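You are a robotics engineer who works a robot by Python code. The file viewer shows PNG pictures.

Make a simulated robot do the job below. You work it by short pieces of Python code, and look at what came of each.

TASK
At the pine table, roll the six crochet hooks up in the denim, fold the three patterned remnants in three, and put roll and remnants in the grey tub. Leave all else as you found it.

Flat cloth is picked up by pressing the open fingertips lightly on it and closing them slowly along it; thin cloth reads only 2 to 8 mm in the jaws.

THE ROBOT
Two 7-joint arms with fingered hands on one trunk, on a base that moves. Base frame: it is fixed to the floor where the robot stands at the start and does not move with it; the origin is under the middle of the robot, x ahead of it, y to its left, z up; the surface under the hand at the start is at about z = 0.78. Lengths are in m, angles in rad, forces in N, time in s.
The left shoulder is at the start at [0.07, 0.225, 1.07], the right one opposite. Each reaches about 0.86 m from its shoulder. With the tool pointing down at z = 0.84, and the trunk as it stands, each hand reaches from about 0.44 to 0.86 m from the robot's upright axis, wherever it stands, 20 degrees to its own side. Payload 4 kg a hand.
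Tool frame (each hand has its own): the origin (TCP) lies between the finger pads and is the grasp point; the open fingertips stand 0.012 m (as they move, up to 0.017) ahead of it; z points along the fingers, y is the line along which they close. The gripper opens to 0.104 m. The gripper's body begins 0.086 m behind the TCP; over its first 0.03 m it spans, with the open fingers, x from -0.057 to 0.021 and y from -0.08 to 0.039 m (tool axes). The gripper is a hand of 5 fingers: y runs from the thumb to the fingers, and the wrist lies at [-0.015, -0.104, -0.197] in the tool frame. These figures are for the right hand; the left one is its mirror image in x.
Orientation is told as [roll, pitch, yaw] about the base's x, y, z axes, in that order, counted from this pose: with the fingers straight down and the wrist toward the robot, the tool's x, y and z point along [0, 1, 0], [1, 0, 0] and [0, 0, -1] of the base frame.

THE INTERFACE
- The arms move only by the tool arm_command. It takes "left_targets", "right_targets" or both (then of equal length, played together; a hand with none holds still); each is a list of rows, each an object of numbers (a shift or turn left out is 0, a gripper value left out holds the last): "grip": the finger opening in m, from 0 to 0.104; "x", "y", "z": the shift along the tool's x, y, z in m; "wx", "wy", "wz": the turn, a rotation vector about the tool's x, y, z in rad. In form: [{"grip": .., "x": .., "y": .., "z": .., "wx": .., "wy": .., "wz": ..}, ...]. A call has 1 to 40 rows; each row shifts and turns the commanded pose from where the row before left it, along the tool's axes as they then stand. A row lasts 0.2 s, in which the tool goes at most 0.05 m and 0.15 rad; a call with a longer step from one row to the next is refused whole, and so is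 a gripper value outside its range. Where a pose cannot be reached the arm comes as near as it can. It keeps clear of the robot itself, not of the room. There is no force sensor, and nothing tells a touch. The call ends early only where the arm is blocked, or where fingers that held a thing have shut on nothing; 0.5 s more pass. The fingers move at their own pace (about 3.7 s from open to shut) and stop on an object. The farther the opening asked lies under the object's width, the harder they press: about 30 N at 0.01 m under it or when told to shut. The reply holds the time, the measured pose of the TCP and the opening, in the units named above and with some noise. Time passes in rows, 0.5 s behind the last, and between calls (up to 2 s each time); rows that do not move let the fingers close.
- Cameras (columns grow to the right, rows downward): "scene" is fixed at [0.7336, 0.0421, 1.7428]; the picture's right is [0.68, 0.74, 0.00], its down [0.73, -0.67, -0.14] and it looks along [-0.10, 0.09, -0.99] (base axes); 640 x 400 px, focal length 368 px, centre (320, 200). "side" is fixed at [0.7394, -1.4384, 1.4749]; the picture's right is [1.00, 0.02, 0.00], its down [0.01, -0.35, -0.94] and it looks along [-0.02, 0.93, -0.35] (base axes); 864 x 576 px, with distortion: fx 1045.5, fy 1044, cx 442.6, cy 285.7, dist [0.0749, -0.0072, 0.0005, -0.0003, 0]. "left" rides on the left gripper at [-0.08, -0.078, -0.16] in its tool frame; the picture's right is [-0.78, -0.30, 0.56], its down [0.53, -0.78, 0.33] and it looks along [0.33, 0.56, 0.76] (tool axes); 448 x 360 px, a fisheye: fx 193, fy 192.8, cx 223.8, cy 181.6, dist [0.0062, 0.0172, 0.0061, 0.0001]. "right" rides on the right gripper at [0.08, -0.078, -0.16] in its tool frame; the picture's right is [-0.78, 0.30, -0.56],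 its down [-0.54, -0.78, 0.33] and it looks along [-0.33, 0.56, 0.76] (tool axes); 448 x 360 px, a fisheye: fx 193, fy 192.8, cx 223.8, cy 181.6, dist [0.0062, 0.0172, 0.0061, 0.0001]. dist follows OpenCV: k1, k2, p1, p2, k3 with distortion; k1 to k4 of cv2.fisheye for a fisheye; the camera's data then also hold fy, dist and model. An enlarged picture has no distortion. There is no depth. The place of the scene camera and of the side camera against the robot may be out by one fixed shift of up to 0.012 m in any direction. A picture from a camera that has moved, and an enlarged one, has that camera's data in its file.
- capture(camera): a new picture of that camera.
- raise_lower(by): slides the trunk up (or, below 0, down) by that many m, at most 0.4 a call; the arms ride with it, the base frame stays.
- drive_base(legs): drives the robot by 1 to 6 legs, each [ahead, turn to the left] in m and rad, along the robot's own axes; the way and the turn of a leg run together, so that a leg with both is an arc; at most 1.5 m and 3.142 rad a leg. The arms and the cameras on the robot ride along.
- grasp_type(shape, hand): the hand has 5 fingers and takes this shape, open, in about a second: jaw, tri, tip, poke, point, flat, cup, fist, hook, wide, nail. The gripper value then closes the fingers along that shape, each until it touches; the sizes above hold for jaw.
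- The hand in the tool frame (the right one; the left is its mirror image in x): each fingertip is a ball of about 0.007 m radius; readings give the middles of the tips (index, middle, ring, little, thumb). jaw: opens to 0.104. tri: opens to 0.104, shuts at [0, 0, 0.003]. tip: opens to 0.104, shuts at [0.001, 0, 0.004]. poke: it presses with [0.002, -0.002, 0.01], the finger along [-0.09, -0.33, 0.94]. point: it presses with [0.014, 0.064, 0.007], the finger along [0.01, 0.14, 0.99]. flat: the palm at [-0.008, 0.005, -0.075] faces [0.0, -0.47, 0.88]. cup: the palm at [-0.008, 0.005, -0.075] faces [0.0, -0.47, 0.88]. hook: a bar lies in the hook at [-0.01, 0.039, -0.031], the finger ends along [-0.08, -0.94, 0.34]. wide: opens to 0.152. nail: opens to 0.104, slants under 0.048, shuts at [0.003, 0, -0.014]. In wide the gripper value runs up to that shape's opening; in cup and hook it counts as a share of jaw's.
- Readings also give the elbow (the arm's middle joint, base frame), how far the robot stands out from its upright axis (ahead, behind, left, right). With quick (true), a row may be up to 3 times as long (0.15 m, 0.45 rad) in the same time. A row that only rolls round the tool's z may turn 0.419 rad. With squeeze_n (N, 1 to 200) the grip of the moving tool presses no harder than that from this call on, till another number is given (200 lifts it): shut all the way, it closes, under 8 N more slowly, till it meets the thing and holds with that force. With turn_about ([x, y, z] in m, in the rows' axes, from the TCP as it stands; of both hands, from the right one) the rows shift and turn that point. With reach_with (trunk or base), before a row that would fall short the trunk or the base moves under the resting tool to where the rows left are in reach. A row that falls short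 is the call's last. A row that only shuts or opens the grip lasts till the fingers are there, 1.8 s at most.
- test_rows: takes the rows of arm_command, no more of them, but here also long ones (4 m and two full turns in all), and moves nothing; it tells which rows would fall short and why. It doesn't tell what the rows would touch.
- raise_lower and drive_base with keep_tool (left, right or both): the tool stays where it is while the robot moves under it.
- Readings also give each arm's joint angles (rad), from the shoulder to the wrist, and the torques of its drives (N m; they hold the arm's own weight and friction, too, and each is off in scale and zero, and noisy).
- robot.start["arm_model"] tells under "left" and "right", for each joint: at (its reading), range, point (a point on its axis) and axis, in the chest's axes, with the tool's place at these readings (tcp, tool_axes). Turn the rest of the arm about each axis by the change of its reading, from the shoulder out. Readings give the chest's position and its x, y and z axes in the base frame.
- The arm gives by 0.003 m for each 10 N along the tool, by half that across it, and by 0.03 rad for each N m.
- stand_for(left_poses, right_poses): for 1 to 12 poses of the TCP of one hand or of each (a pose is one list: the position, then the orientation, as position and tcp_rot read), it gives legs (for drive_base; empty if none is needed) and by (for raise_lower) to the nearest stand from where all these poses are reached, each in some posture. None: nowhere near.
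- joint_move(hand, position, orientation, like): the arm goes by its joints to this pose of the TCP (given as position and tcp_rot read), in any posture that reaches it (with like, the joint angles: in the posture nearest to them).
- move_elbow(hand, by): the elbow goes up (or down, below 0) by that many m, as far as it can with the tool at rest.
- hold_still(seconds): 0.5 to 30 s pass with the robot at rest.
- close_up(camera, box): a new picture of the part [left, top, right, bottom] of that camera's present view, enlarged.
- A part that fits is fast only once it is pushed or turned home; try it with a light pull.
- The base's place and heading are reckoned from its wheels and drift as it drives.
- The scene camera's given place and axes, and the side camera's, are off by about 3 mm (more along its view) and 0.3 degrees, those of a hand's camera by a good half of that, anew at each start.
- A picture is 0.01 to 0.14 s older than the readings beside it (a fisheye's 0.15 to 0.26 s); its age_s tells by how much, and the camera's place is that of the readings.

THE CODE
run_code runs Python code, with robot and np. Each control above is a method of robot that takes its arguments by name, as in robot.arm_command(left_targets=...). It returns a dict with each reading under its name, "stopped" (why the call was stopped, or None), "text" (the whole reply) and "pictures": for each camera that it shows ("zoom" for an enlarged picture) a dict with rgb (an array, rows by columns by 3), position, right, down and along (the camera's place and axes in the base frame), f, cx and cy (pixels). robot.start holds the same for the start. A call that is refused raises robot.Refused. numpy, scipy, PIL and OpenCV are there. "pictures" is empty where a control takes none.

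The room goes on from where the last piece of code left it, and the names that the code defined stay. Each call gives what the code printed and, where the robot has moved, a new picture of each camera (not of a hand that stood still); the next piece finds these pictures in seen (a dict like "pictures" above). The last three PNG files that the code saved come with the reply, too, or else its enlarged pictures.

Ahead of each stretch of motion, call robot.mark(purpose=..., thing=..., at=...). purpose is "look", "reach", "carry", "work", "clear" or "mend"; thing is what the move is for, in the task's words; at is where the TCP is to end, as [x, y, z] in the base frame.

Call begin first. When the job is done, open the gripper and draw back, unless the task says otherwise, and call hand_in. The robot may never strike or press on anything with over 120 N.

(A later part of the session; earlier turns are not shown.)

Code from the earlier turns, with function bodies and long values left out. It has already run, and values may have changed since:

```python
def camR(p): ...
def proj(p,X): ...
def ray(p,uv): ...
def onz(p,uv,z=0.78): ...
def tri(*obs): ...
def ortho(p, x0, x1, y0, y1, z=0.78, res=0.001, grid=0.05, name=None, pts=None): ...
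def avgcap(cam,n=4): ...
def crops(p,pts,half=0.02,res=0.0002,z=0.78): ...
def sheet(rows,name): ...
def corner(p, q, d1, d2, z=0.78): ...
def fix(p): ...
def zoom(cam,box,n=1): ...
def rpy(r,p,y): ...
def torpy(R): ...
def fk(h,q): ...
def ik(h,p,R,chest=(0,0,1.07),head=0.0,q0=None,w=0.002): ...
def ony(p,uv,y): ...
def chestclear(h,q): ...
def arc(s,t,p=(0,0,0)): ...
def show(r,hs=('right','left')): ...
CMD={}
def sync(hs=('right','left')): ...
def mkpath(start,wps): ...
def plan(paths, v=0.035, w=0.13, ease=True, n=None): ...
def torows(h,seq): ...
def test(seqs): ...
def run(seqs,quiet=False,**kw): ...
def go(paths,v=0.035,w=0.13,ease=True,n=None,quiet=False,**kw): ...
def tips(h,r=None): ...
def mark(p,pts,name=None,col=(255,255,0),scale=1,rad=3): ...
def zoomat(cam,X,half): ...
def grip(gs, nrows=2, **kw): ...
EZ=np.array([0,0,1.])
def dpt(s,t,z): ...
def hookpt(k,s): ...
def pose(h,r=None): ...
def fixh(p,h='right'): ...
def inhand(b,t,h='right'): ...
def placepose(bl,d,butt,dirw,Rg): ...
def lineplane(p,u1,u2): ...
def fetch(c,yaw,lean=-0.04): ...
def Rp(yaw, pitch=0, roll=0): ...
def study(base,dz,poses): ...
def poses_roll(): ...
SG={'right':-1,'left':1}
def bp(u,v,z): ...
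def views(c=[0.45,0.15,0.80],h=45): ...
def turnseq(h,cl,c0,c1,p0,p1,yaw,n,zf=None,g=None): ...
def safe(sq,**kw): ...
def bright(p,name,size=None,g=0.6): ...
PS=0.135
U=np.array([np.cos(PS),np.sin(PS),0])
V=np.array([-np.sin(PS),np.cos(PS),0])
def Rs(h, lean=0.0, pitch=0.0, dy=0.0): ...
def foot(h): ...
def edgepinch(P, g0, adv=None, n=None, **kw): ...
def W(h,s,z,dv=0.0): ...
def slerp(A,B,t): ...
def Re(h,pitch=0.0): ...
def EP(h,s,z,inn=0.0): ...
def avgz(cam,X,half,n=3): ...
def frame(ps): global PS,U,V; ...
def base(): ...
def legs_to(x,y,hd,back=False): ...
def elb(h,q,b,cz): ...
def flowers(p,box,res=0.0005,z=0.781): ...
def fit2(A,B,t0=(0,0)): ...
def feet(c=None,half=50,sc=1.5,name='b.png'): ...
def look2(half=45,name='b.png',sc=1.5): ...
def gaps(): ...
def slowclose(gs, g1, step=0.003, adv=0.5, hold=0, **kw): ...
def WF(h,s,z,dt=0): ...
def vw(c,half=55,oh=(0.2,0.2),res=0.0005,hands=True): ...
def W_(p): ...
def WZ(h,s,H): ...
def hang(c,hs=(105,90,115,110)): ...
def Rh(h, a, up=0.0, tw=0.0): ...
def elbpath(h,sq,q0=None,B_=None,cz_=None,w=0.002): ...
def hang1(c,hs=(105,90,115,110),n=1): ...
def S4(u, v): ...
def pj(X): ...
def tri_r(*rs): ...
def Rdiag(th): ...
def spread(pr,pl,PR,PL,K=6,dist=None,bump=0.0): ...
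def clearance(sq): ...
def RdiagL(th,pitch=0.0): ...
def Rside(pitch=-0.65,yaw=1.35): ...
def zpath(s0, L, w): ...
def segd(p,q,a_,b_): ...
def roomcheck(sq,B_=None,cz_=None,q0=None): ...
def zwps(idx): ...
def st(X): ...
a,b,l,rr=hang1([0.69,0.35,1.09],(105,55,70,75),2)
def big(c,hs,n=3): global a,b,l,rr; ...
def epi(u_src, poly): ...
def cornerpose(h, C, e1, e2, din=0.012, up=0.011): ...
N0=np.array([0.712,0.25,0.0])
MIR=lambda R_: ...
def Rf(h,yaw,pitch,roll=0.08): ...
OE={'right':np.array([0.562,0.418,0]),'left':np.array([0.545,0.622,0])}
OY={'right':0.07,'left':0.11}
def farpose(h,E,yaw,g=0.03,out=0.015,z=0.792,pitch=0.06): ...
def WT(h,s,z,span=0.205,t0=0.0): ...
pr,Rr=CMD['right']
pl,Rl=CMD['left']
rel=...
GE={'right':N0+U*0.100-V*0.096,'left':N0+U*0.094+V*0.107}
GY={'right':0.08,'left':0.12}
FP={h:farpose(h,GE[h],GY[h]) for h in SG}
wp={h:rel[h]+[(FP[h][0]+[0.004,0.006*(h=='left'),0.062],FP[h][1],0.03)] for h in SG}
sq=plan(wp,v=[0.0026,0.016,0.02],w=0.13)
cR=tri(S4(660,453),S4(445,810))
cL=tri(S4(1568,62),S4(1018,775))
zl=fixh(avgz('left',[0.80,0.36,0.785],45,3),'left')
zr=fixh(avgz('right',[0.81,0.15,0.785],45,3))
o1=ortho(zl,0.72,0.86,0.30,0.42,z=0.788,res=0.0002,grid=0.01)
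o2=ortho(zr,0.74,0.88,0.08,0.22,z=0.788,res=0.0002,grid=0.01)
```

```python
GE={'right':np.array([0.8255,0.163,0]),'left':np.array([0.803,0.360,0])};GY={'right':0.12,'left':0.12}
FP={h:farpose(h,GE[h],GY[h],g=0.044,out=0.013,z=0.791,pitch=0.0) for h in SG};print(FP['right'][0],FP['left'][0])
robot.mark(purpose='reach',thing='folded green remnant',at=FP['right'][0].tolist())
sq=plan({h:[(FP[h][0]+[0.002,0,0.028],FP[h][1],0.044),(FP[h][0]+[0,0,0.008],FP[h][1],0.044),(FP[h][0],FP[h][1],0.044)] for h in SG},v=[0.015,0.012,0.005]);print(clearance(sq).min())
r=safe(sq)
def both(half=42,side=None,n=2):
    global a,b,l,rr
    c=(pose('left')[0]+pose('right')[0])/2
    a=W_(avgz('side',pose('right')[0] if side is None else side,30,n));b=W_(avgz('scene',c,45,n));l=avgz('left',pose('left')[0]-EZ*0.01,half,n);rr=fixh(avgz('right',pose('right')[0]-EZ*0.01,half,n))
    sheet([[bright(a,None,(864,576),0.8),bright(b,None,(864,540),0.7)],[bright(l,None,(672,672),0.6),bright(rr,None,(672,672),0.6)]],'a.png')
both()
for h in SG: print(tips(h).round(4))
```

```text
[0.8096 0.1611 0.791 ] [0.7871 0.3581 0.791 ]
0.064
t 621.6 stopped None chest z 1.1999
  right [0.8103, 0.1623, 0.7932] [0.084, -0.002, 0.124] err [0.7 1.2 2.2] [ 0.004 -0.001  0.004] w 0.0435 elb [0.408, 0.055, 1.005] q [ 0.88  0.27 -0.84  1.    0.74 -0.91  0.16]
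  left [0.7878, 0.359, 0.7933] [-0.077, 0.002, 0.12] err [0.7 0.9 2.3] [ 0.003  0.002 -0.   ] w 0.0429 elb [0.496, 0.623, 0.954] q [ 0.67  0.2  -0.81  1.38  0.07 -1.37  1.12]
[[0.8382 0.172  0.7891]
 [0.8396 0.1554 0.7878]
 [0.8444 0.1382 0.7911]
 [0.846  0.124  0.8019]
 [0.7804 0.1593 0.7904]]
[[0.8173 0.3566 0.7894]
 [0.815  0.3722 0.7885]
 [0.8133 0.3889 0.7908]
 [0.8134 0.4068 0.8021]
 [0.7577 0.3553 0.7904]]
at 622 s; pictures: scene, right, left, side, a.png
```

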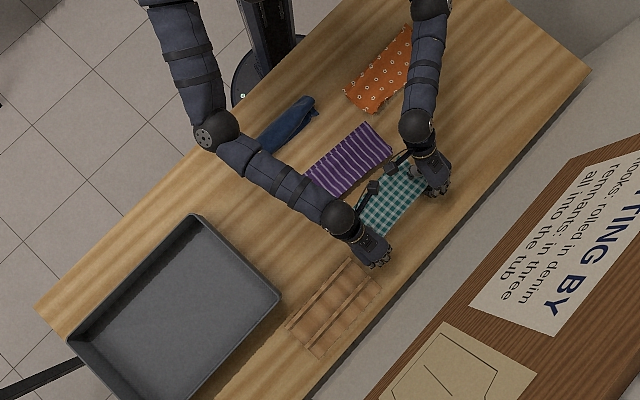

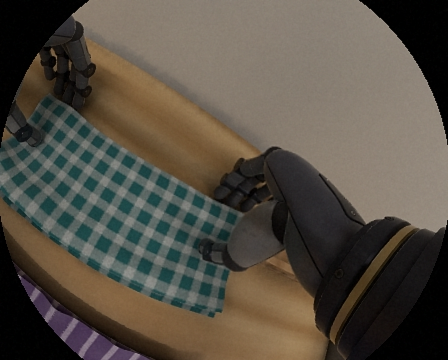

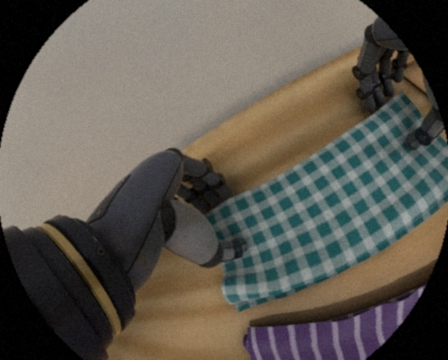

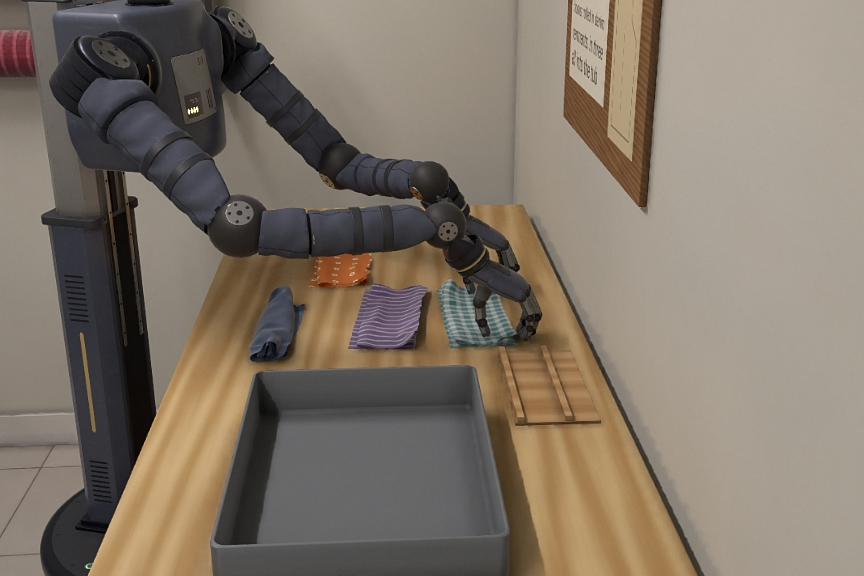

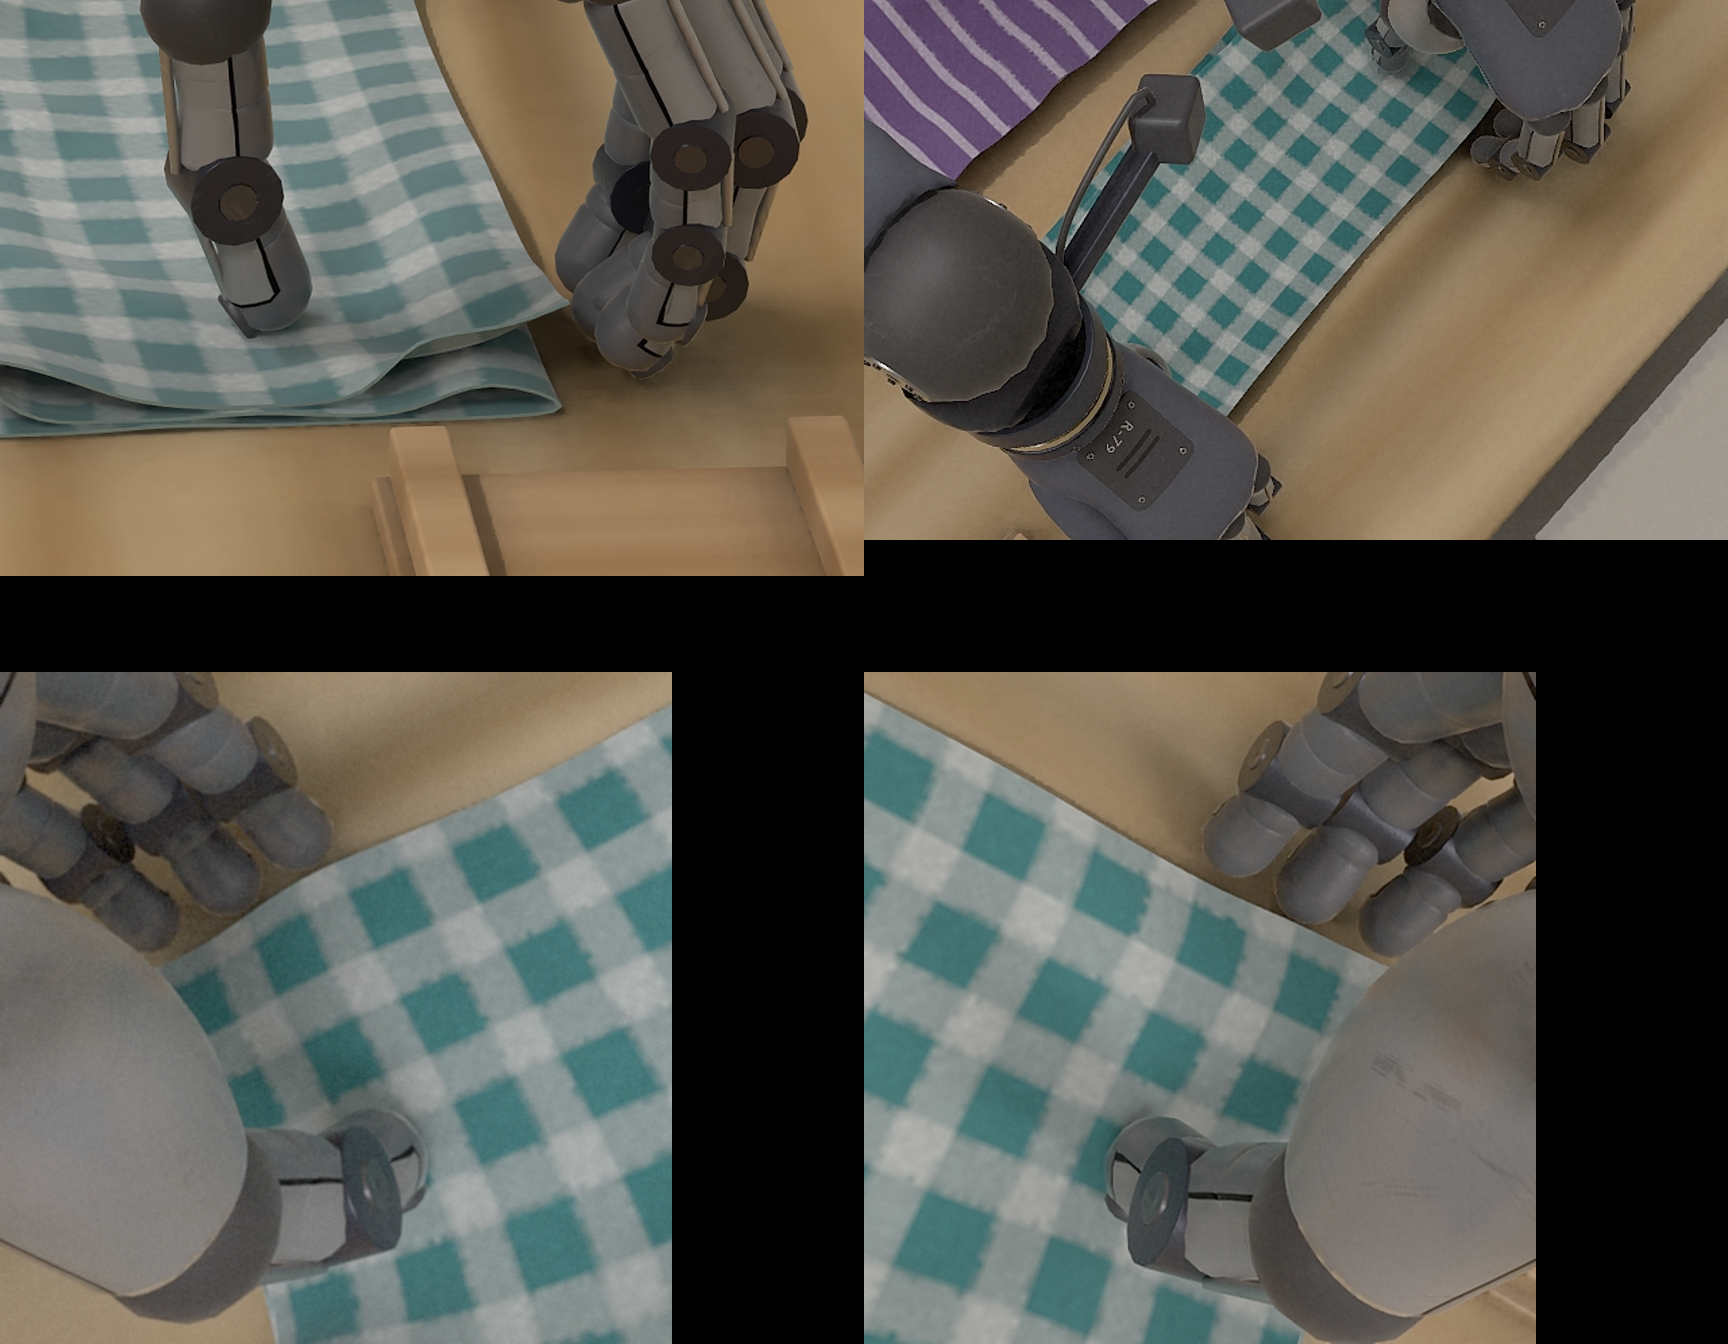

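```python
robot.mark(purpose='reach',thing='folded green remnant (pinch all three layers)',at=(FP['right'][0]-U*0.022).tolist())
r=slowclose({'right':0.044,'left':0.044},0.02,step=0.003,adv=-0.5,squeeze_n=25);both()
```

```text
t 623.7 stopped None chest z 1.1998
  right [0.7986, 0.1609, 0.7914] [0.084, -0.002, 0.124] err [0.9 1.3 0.4] [ 0.004 -0.001  0.004] w 0.0186 elb [0.397, 0.046, 0.998] q [ 0.85  0.3  -0.84  1.07  0.73 -0.93  0.19]
  left [0.777, 0.3577, 0.793] [-0.079, -0.002, 0.12] err [1.8 1.1 2. ] [ 0.001 -0.002  0.   ] w 0.0197 elb [0.491, 0.626, 0.949] q [ 0.65  0.2  -0.82  1.42  0.05 -1.4   1.13]
at 624 s; pictures: scene, right, left, side, a.png
```

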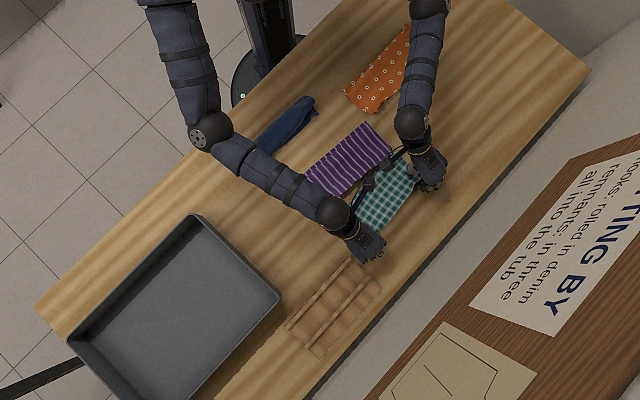

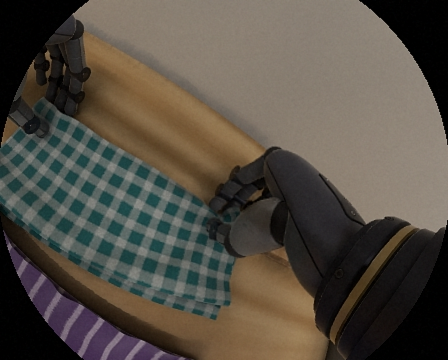

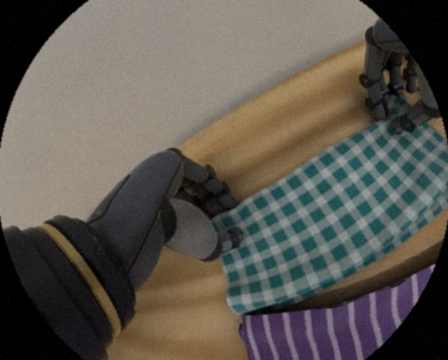

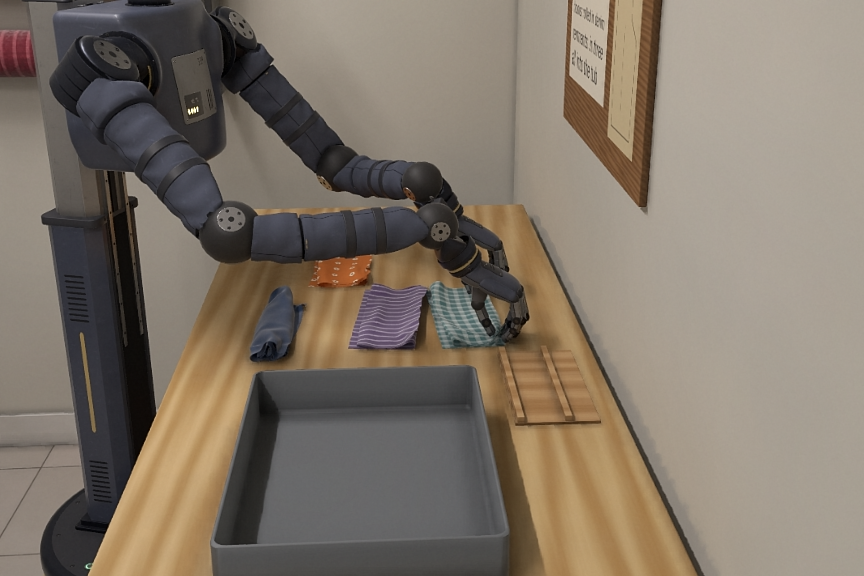

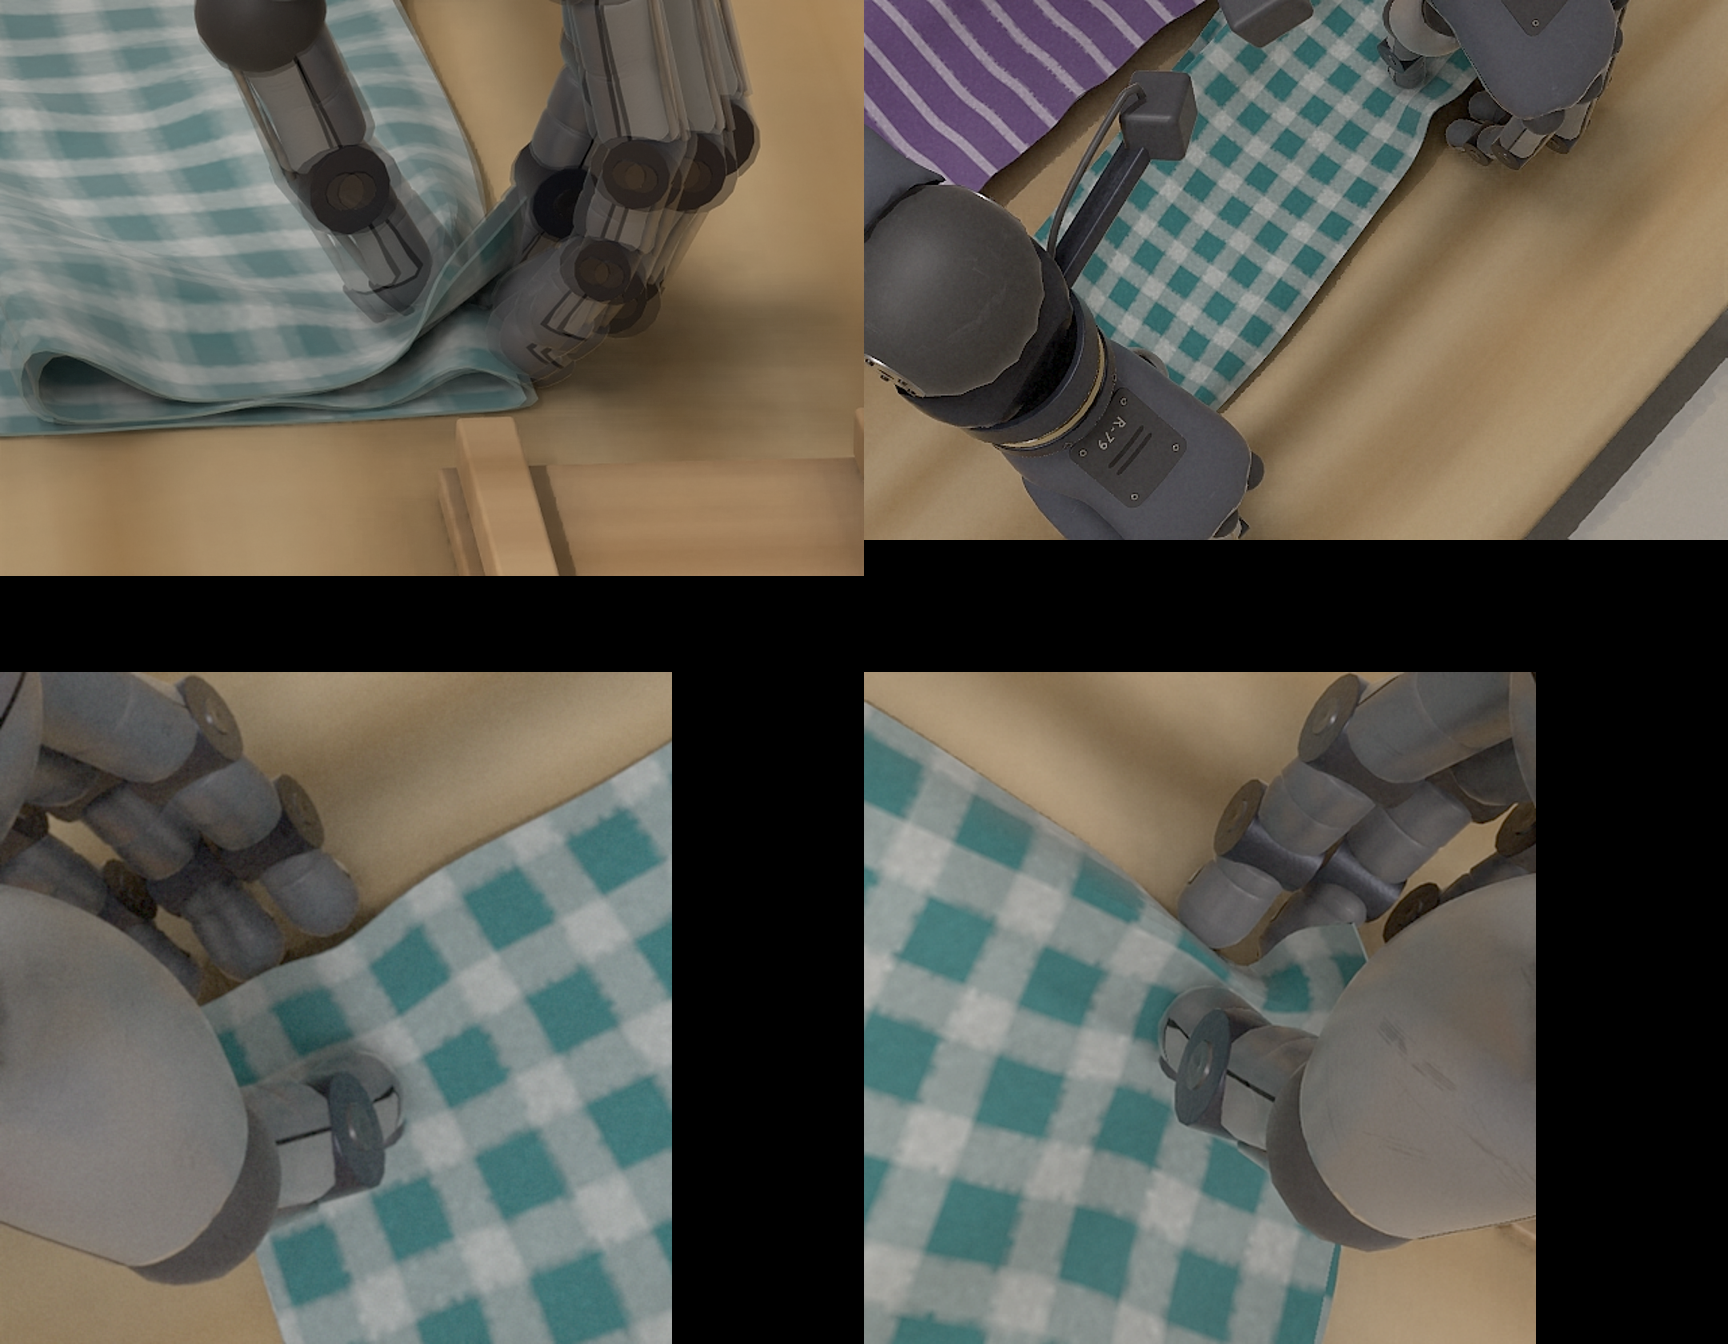

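```python
r=robot.hold_still(seconds=0.5);show(r)
for h in SG: print(tips(h).round(4))
both(36,n=3)
```

```text
t 624.9 stopped None base [0.1579, 0.4144, -0.229] chest [0.1561, 0.419, 1.1997]
  right [0.798, 0.1605, 0.7924] [0.084, -0.002, 0.122] w 0.0157 q [0.846, 0.304, -0.836, 1.077, 0.73, -0.932, 0.19] elb [0.396, 0.045, 0.998]
  left [0.7761, 0.3575, 0.7932] [-0.079, 0.0, 0.12] w 0.0215 q [0.649, 0.204, -0.819, 1.426, 0.049, -1.396, 1.134] elb [0.491, 0.626, 0.948]
[[0.8118 0.1677 0.7896]
 [0.814  0.1517 0.7891]
 [0.8113 0.1344 0.7897]
 [0.8152 0.1185 0.8011]
 [0.7873 0.1597 0.7902]]
[[0.794  0.3531 0.7898]
 [0.7916 0.3704 0.7889]
 [0.7906 0.386  0.7911]
 [0.7892 0.4036 0.8026]
 [0.7567 0.3543 0.7909]]
at 625 s; pictures: scene, side, a.png
```

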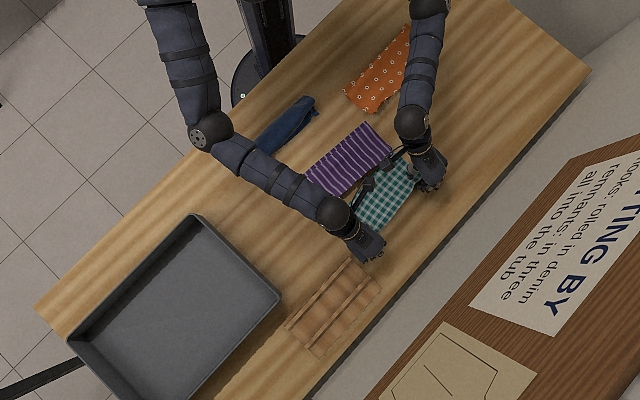

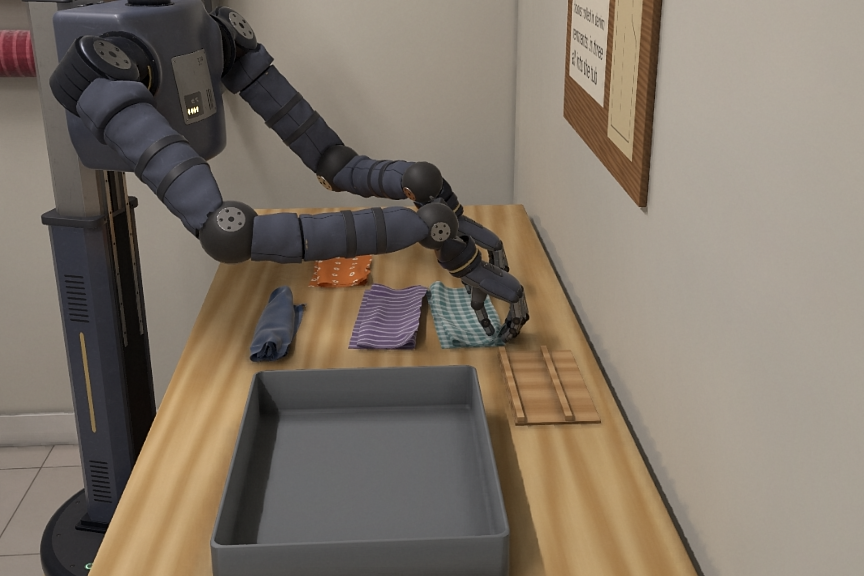

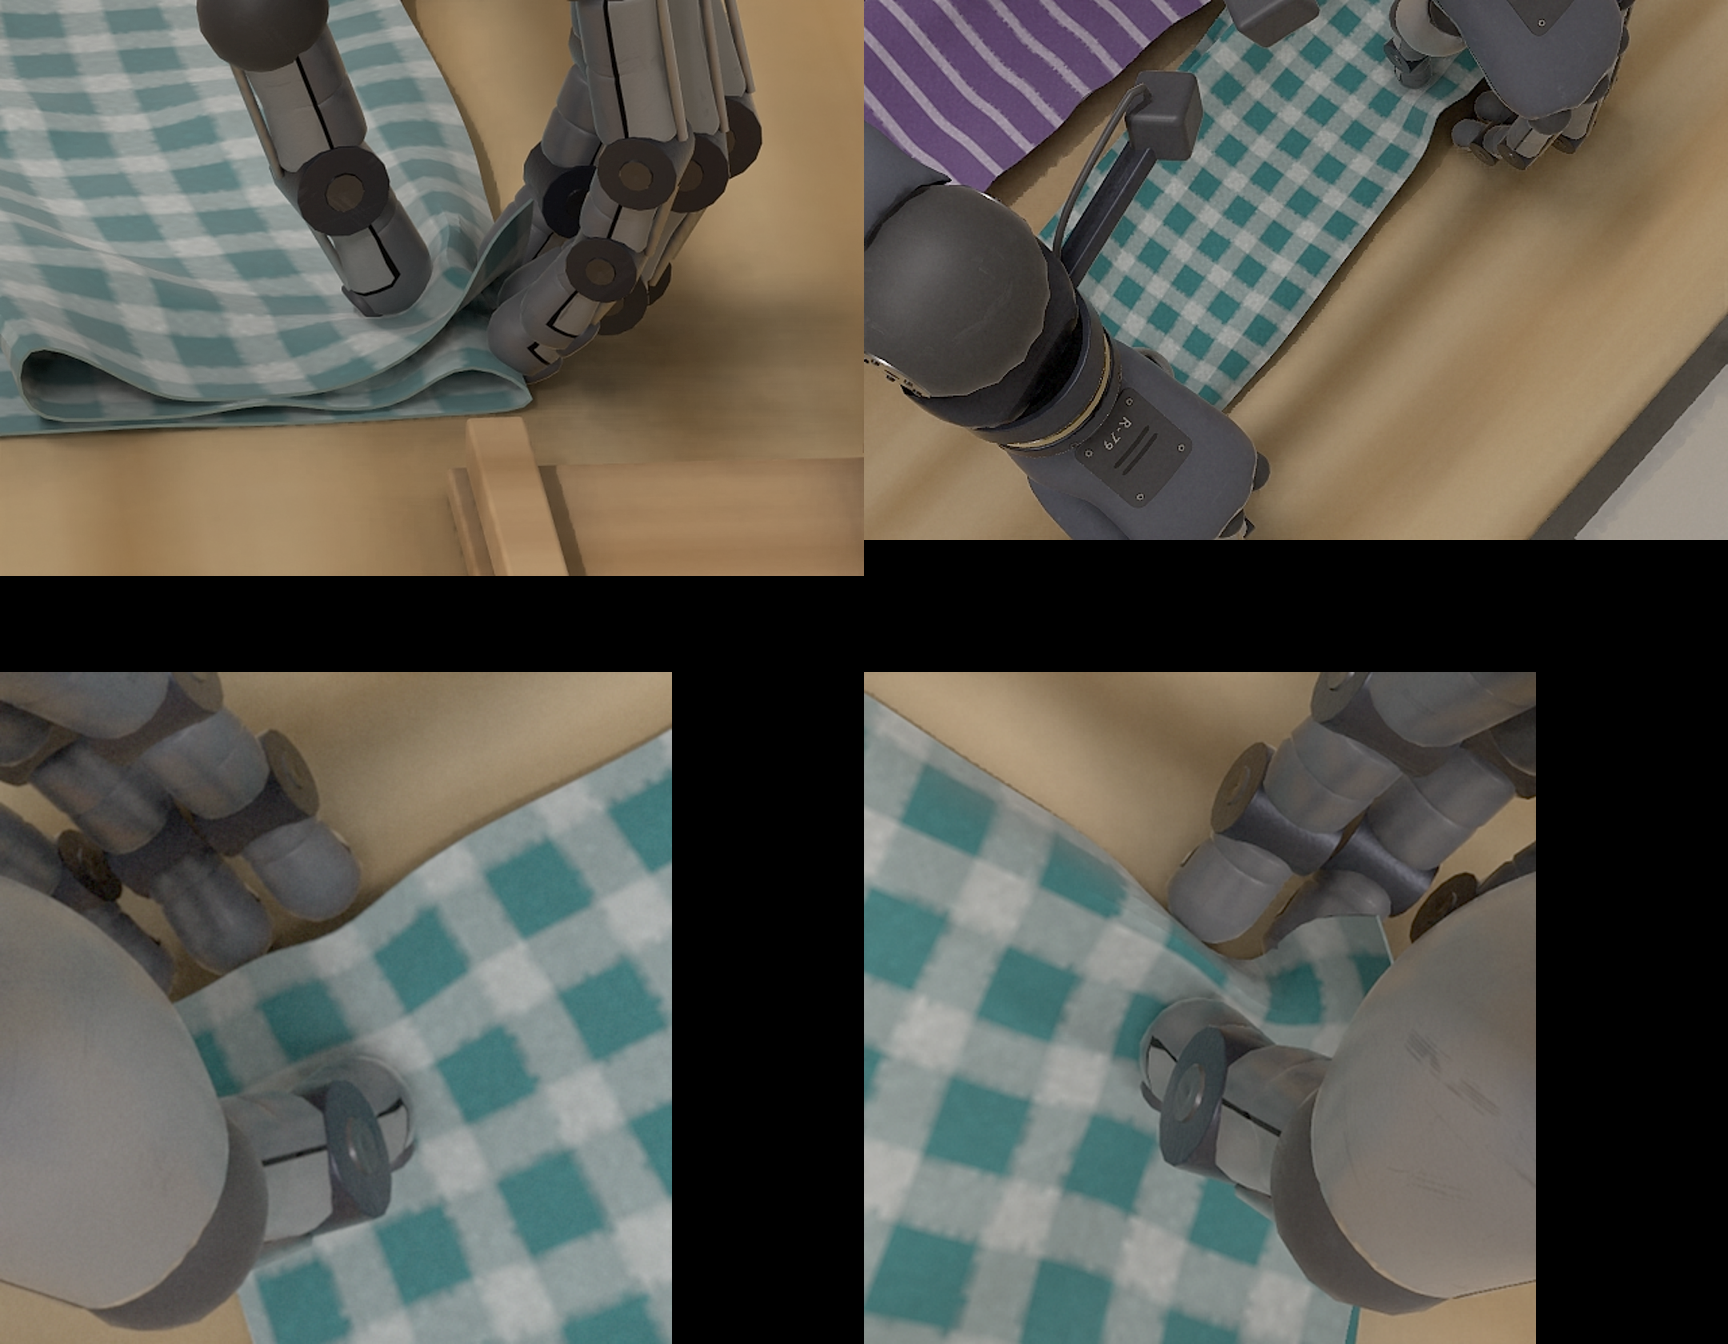

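```python
GE={'right':np.array([0.806,0.163,0]),'left':np.array([0.786,0.359,0])}
FP={h:farpose(h,GE[h],GY[h],g=0.044,out=0.008,z=0.7885,pitch=-0.045) for h in SG};print(FP['right'][0],FP['left'][0])
robot.mark(purpose='mend',thing='folded green remnant (set the thumbs anew)',at=FP['right'][0].tolist())
seq={}
for h in SG:
    p0,R0=CMD[h];p1,R1=FP[h];up=EZ*0.0125
    seq[h]=[(p0+EZ*0.008,R0,0.02),(p0+EZ*0.011,R0,0.044)]+[(p0+EZ*0.011+(p1+up-p0-EZ*0.011)*u,slerp(R0,R1,u),0.044) for u in (0.3,0.6,0.85,1.0)]+[(p1+up*0.45,R1,0.044),(p1,R1,0.044)]
r=safe(seq);both(36)
for h in SG: print(tips(h).round(4))
```

```text
[0.7852 0.1605 0.7885] [0.7652 0.3565 0.7885]
t 627.0 stopped None chest z 1.1996
  right [0.7855, 0.1611, 0.7944] [0.079, -0.045, 0.122] err [0.3 0.6 5.9] [-0.001 -0.     0.002] w 0.0444 elb [0.379, 0.035, 0.988] q [ 0.79  0.35 -0.83  1.19  0.68 -0.92  0.24]
  left [0.7652, 0.3573, 0.7942] [-0.086, -0.045, 0.12] err [0.  0.8 5.7] [-0.006 -0.001 -0.   ] w 0.0449 elb [0.484, 0.634, 0.943] q [ 0.62  0.22 -0.85  1.49  0.   -1.4   1.18]
[[0.8136 0.1708 0.7919]
 [0.8163 0.1539 0.791 ]
 [0.818  0.137  0.794 ]
 [0.8227 0.1221 0.8044]
 [0.7558 0.1578 0.7913]]
[[0.7943 0.3541 0.7909]
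 [0.7934 0.3705 0.7909]
 [0.7918 0.3881 0.7931]
 [0.7903 0.4044 0.804 ]
 [0.7356 0.3534 0.7892]]
at 627 s; pictures: scene, right, left, side, a.png
```

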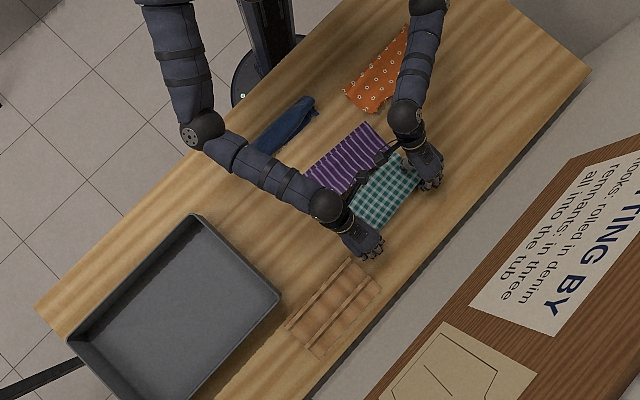

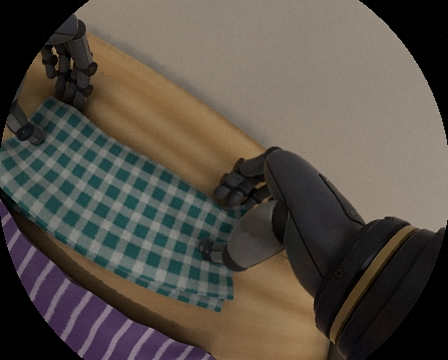

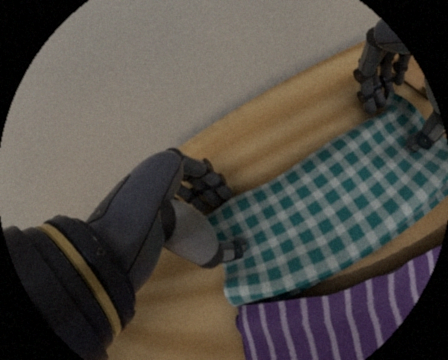

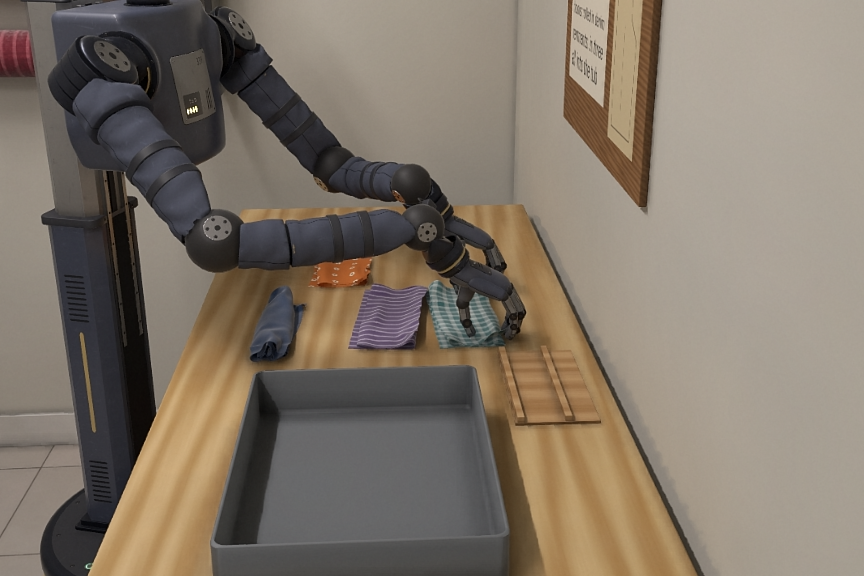

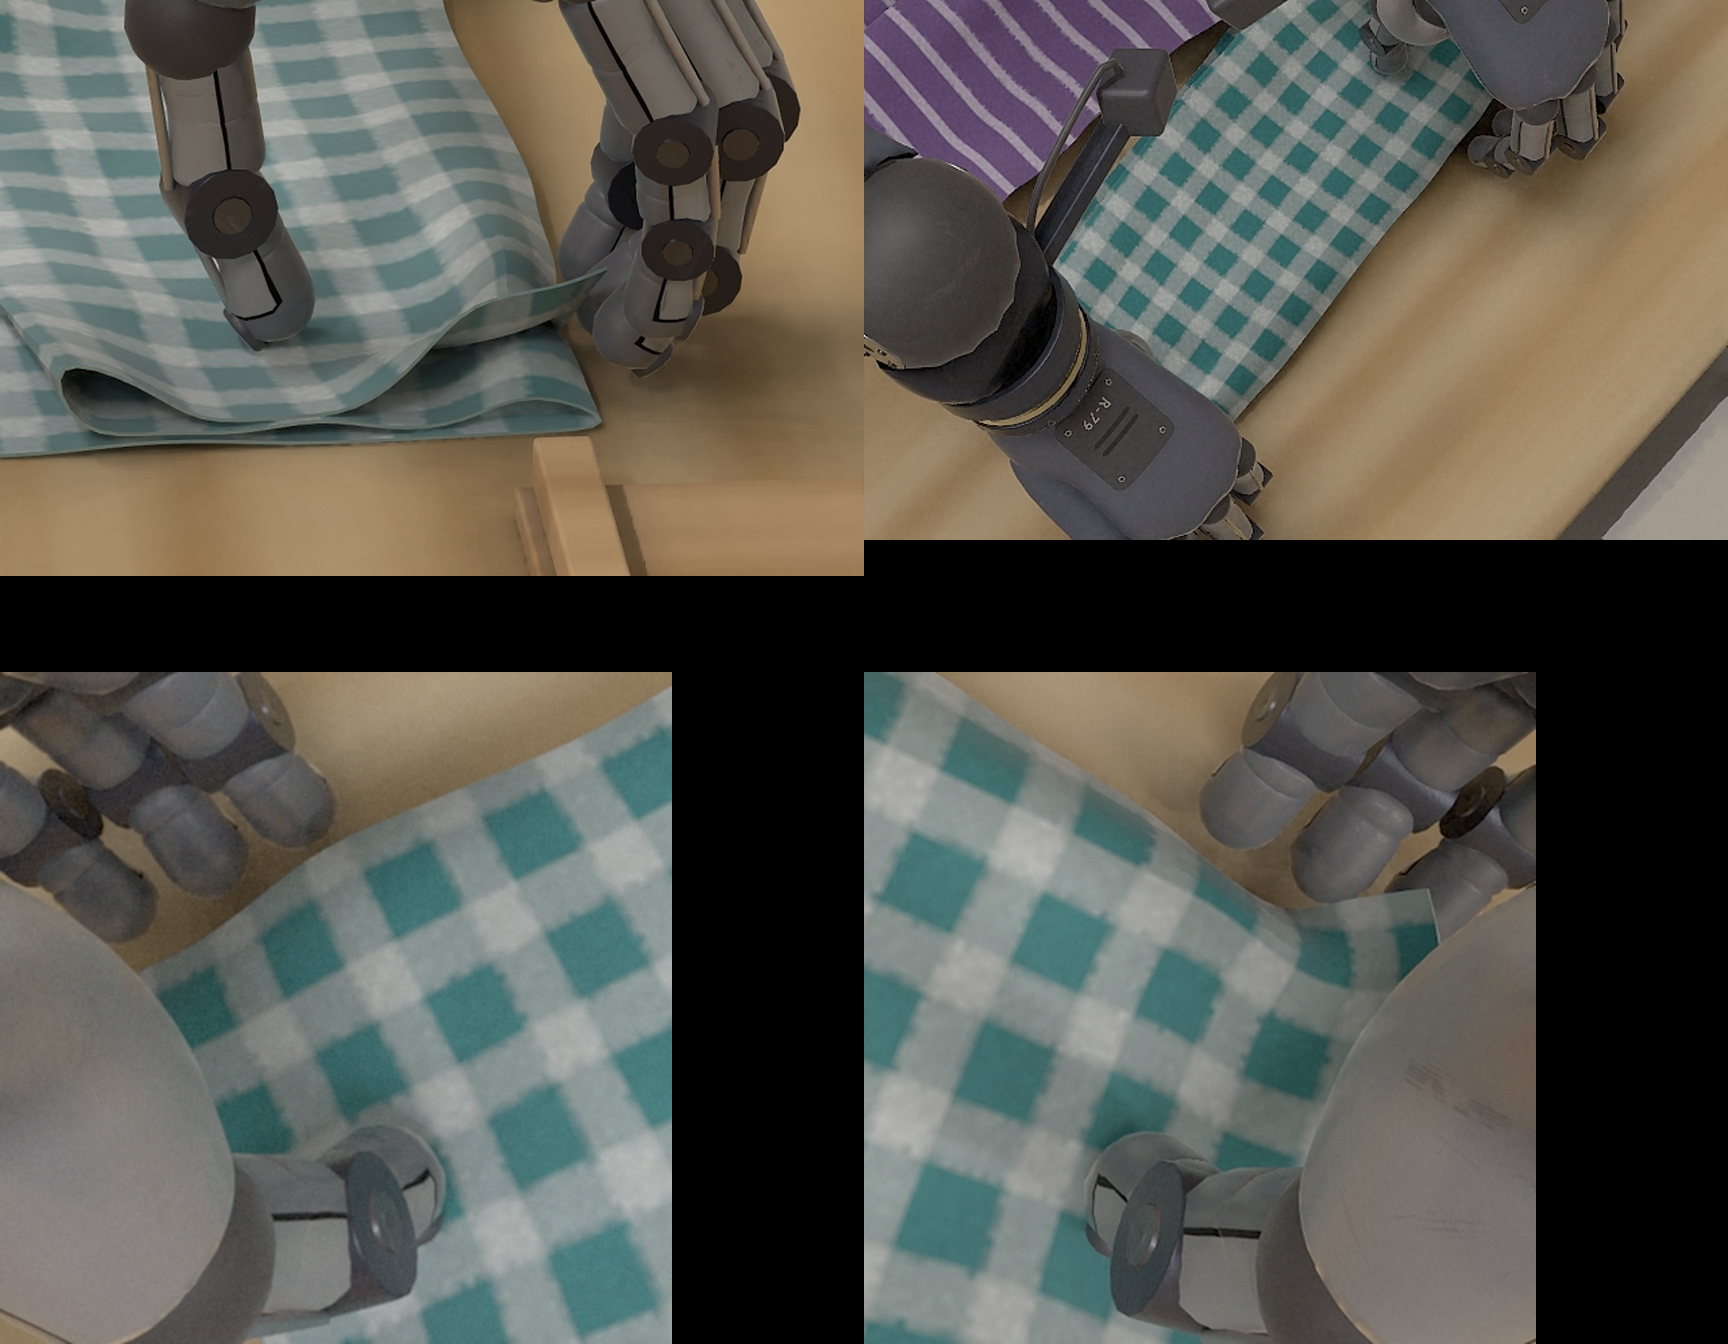

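```python
def closeto(g0,g1,pitch0,pitch1,step=0.003,adv=-0.5,hold=0,dz=0.0,yaw=None,**kw):
    n=int(np.ceil((g0-g1)/step-1e-6));seq={}
    for h in SG:
        p0,R_=CMD[h];y_=(yaw or GY)[h];d=np.array([np.cos(y_),np.sin(y_),0])
        seq[h]=[(p0+d*adv*(g0-g1)*min(1,(i+1)/n)+EZ*dz*min(1,(i+1)/n),Rf(h,y_,pitch0+(pitch1-pitch0)*min(1,(i+1)/2)),float(max(0,g0-(g0-g1)*min(1,(i+1)/n)))) for i in range(n+hold)]
    return run(seq,**kw)
robot.mark(purpose='reach',thing='folded green remnant (pinch all three layers)',at=(FP['right'][0]-U*0.022).tolist())
r=closeto(0.044,0.023,-0.045,-0.025,hold=1);both(36)
for h in SG: print(tips(h).round(4))
```

```text
t 629.1 stopped None chest z 1.2
  right [0.7759, 0.1599, 0.792] [0.079, -0.03, 0.124] err [1.2 0.7 3.5] [-0.    -0.005  0.004] w 0.0215 elb [0.373, 0.027, 0.988] q [ 0.78  0.38 -0.85  1.23  0.69 -0.93  0.27]
  left [0.7565, 0.3565, 0.7912] [-0.079, -0.031, 0.12] err [1.8 1.3 2.7] [ 0.002 -0.006  0.   ] w 0.0183 elb [0.481, 0.634, 0.941] q [ 0.61  0.22 -0.85  1.51  0.   -1.42  1.18]
[[0.791  0.1686 0.7894]
 [0.7949 0.1509 0.7886]
 [0.7938 0.1343 0.7903]
 [0.7968 0.1183 0.8008]
 [0.7653 0.1596 0.7912]]
[[0.7702 0.3521 0.7893]
 [0.7709 0.3695 0.7884]
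 [0.7643 0.3841 0.7896]
 [0.7642 0.4016 0.8002]
 [0.7488 0.3542 0.7912]]
at 630 s; pictures: scene, right, left, side, a.png
```

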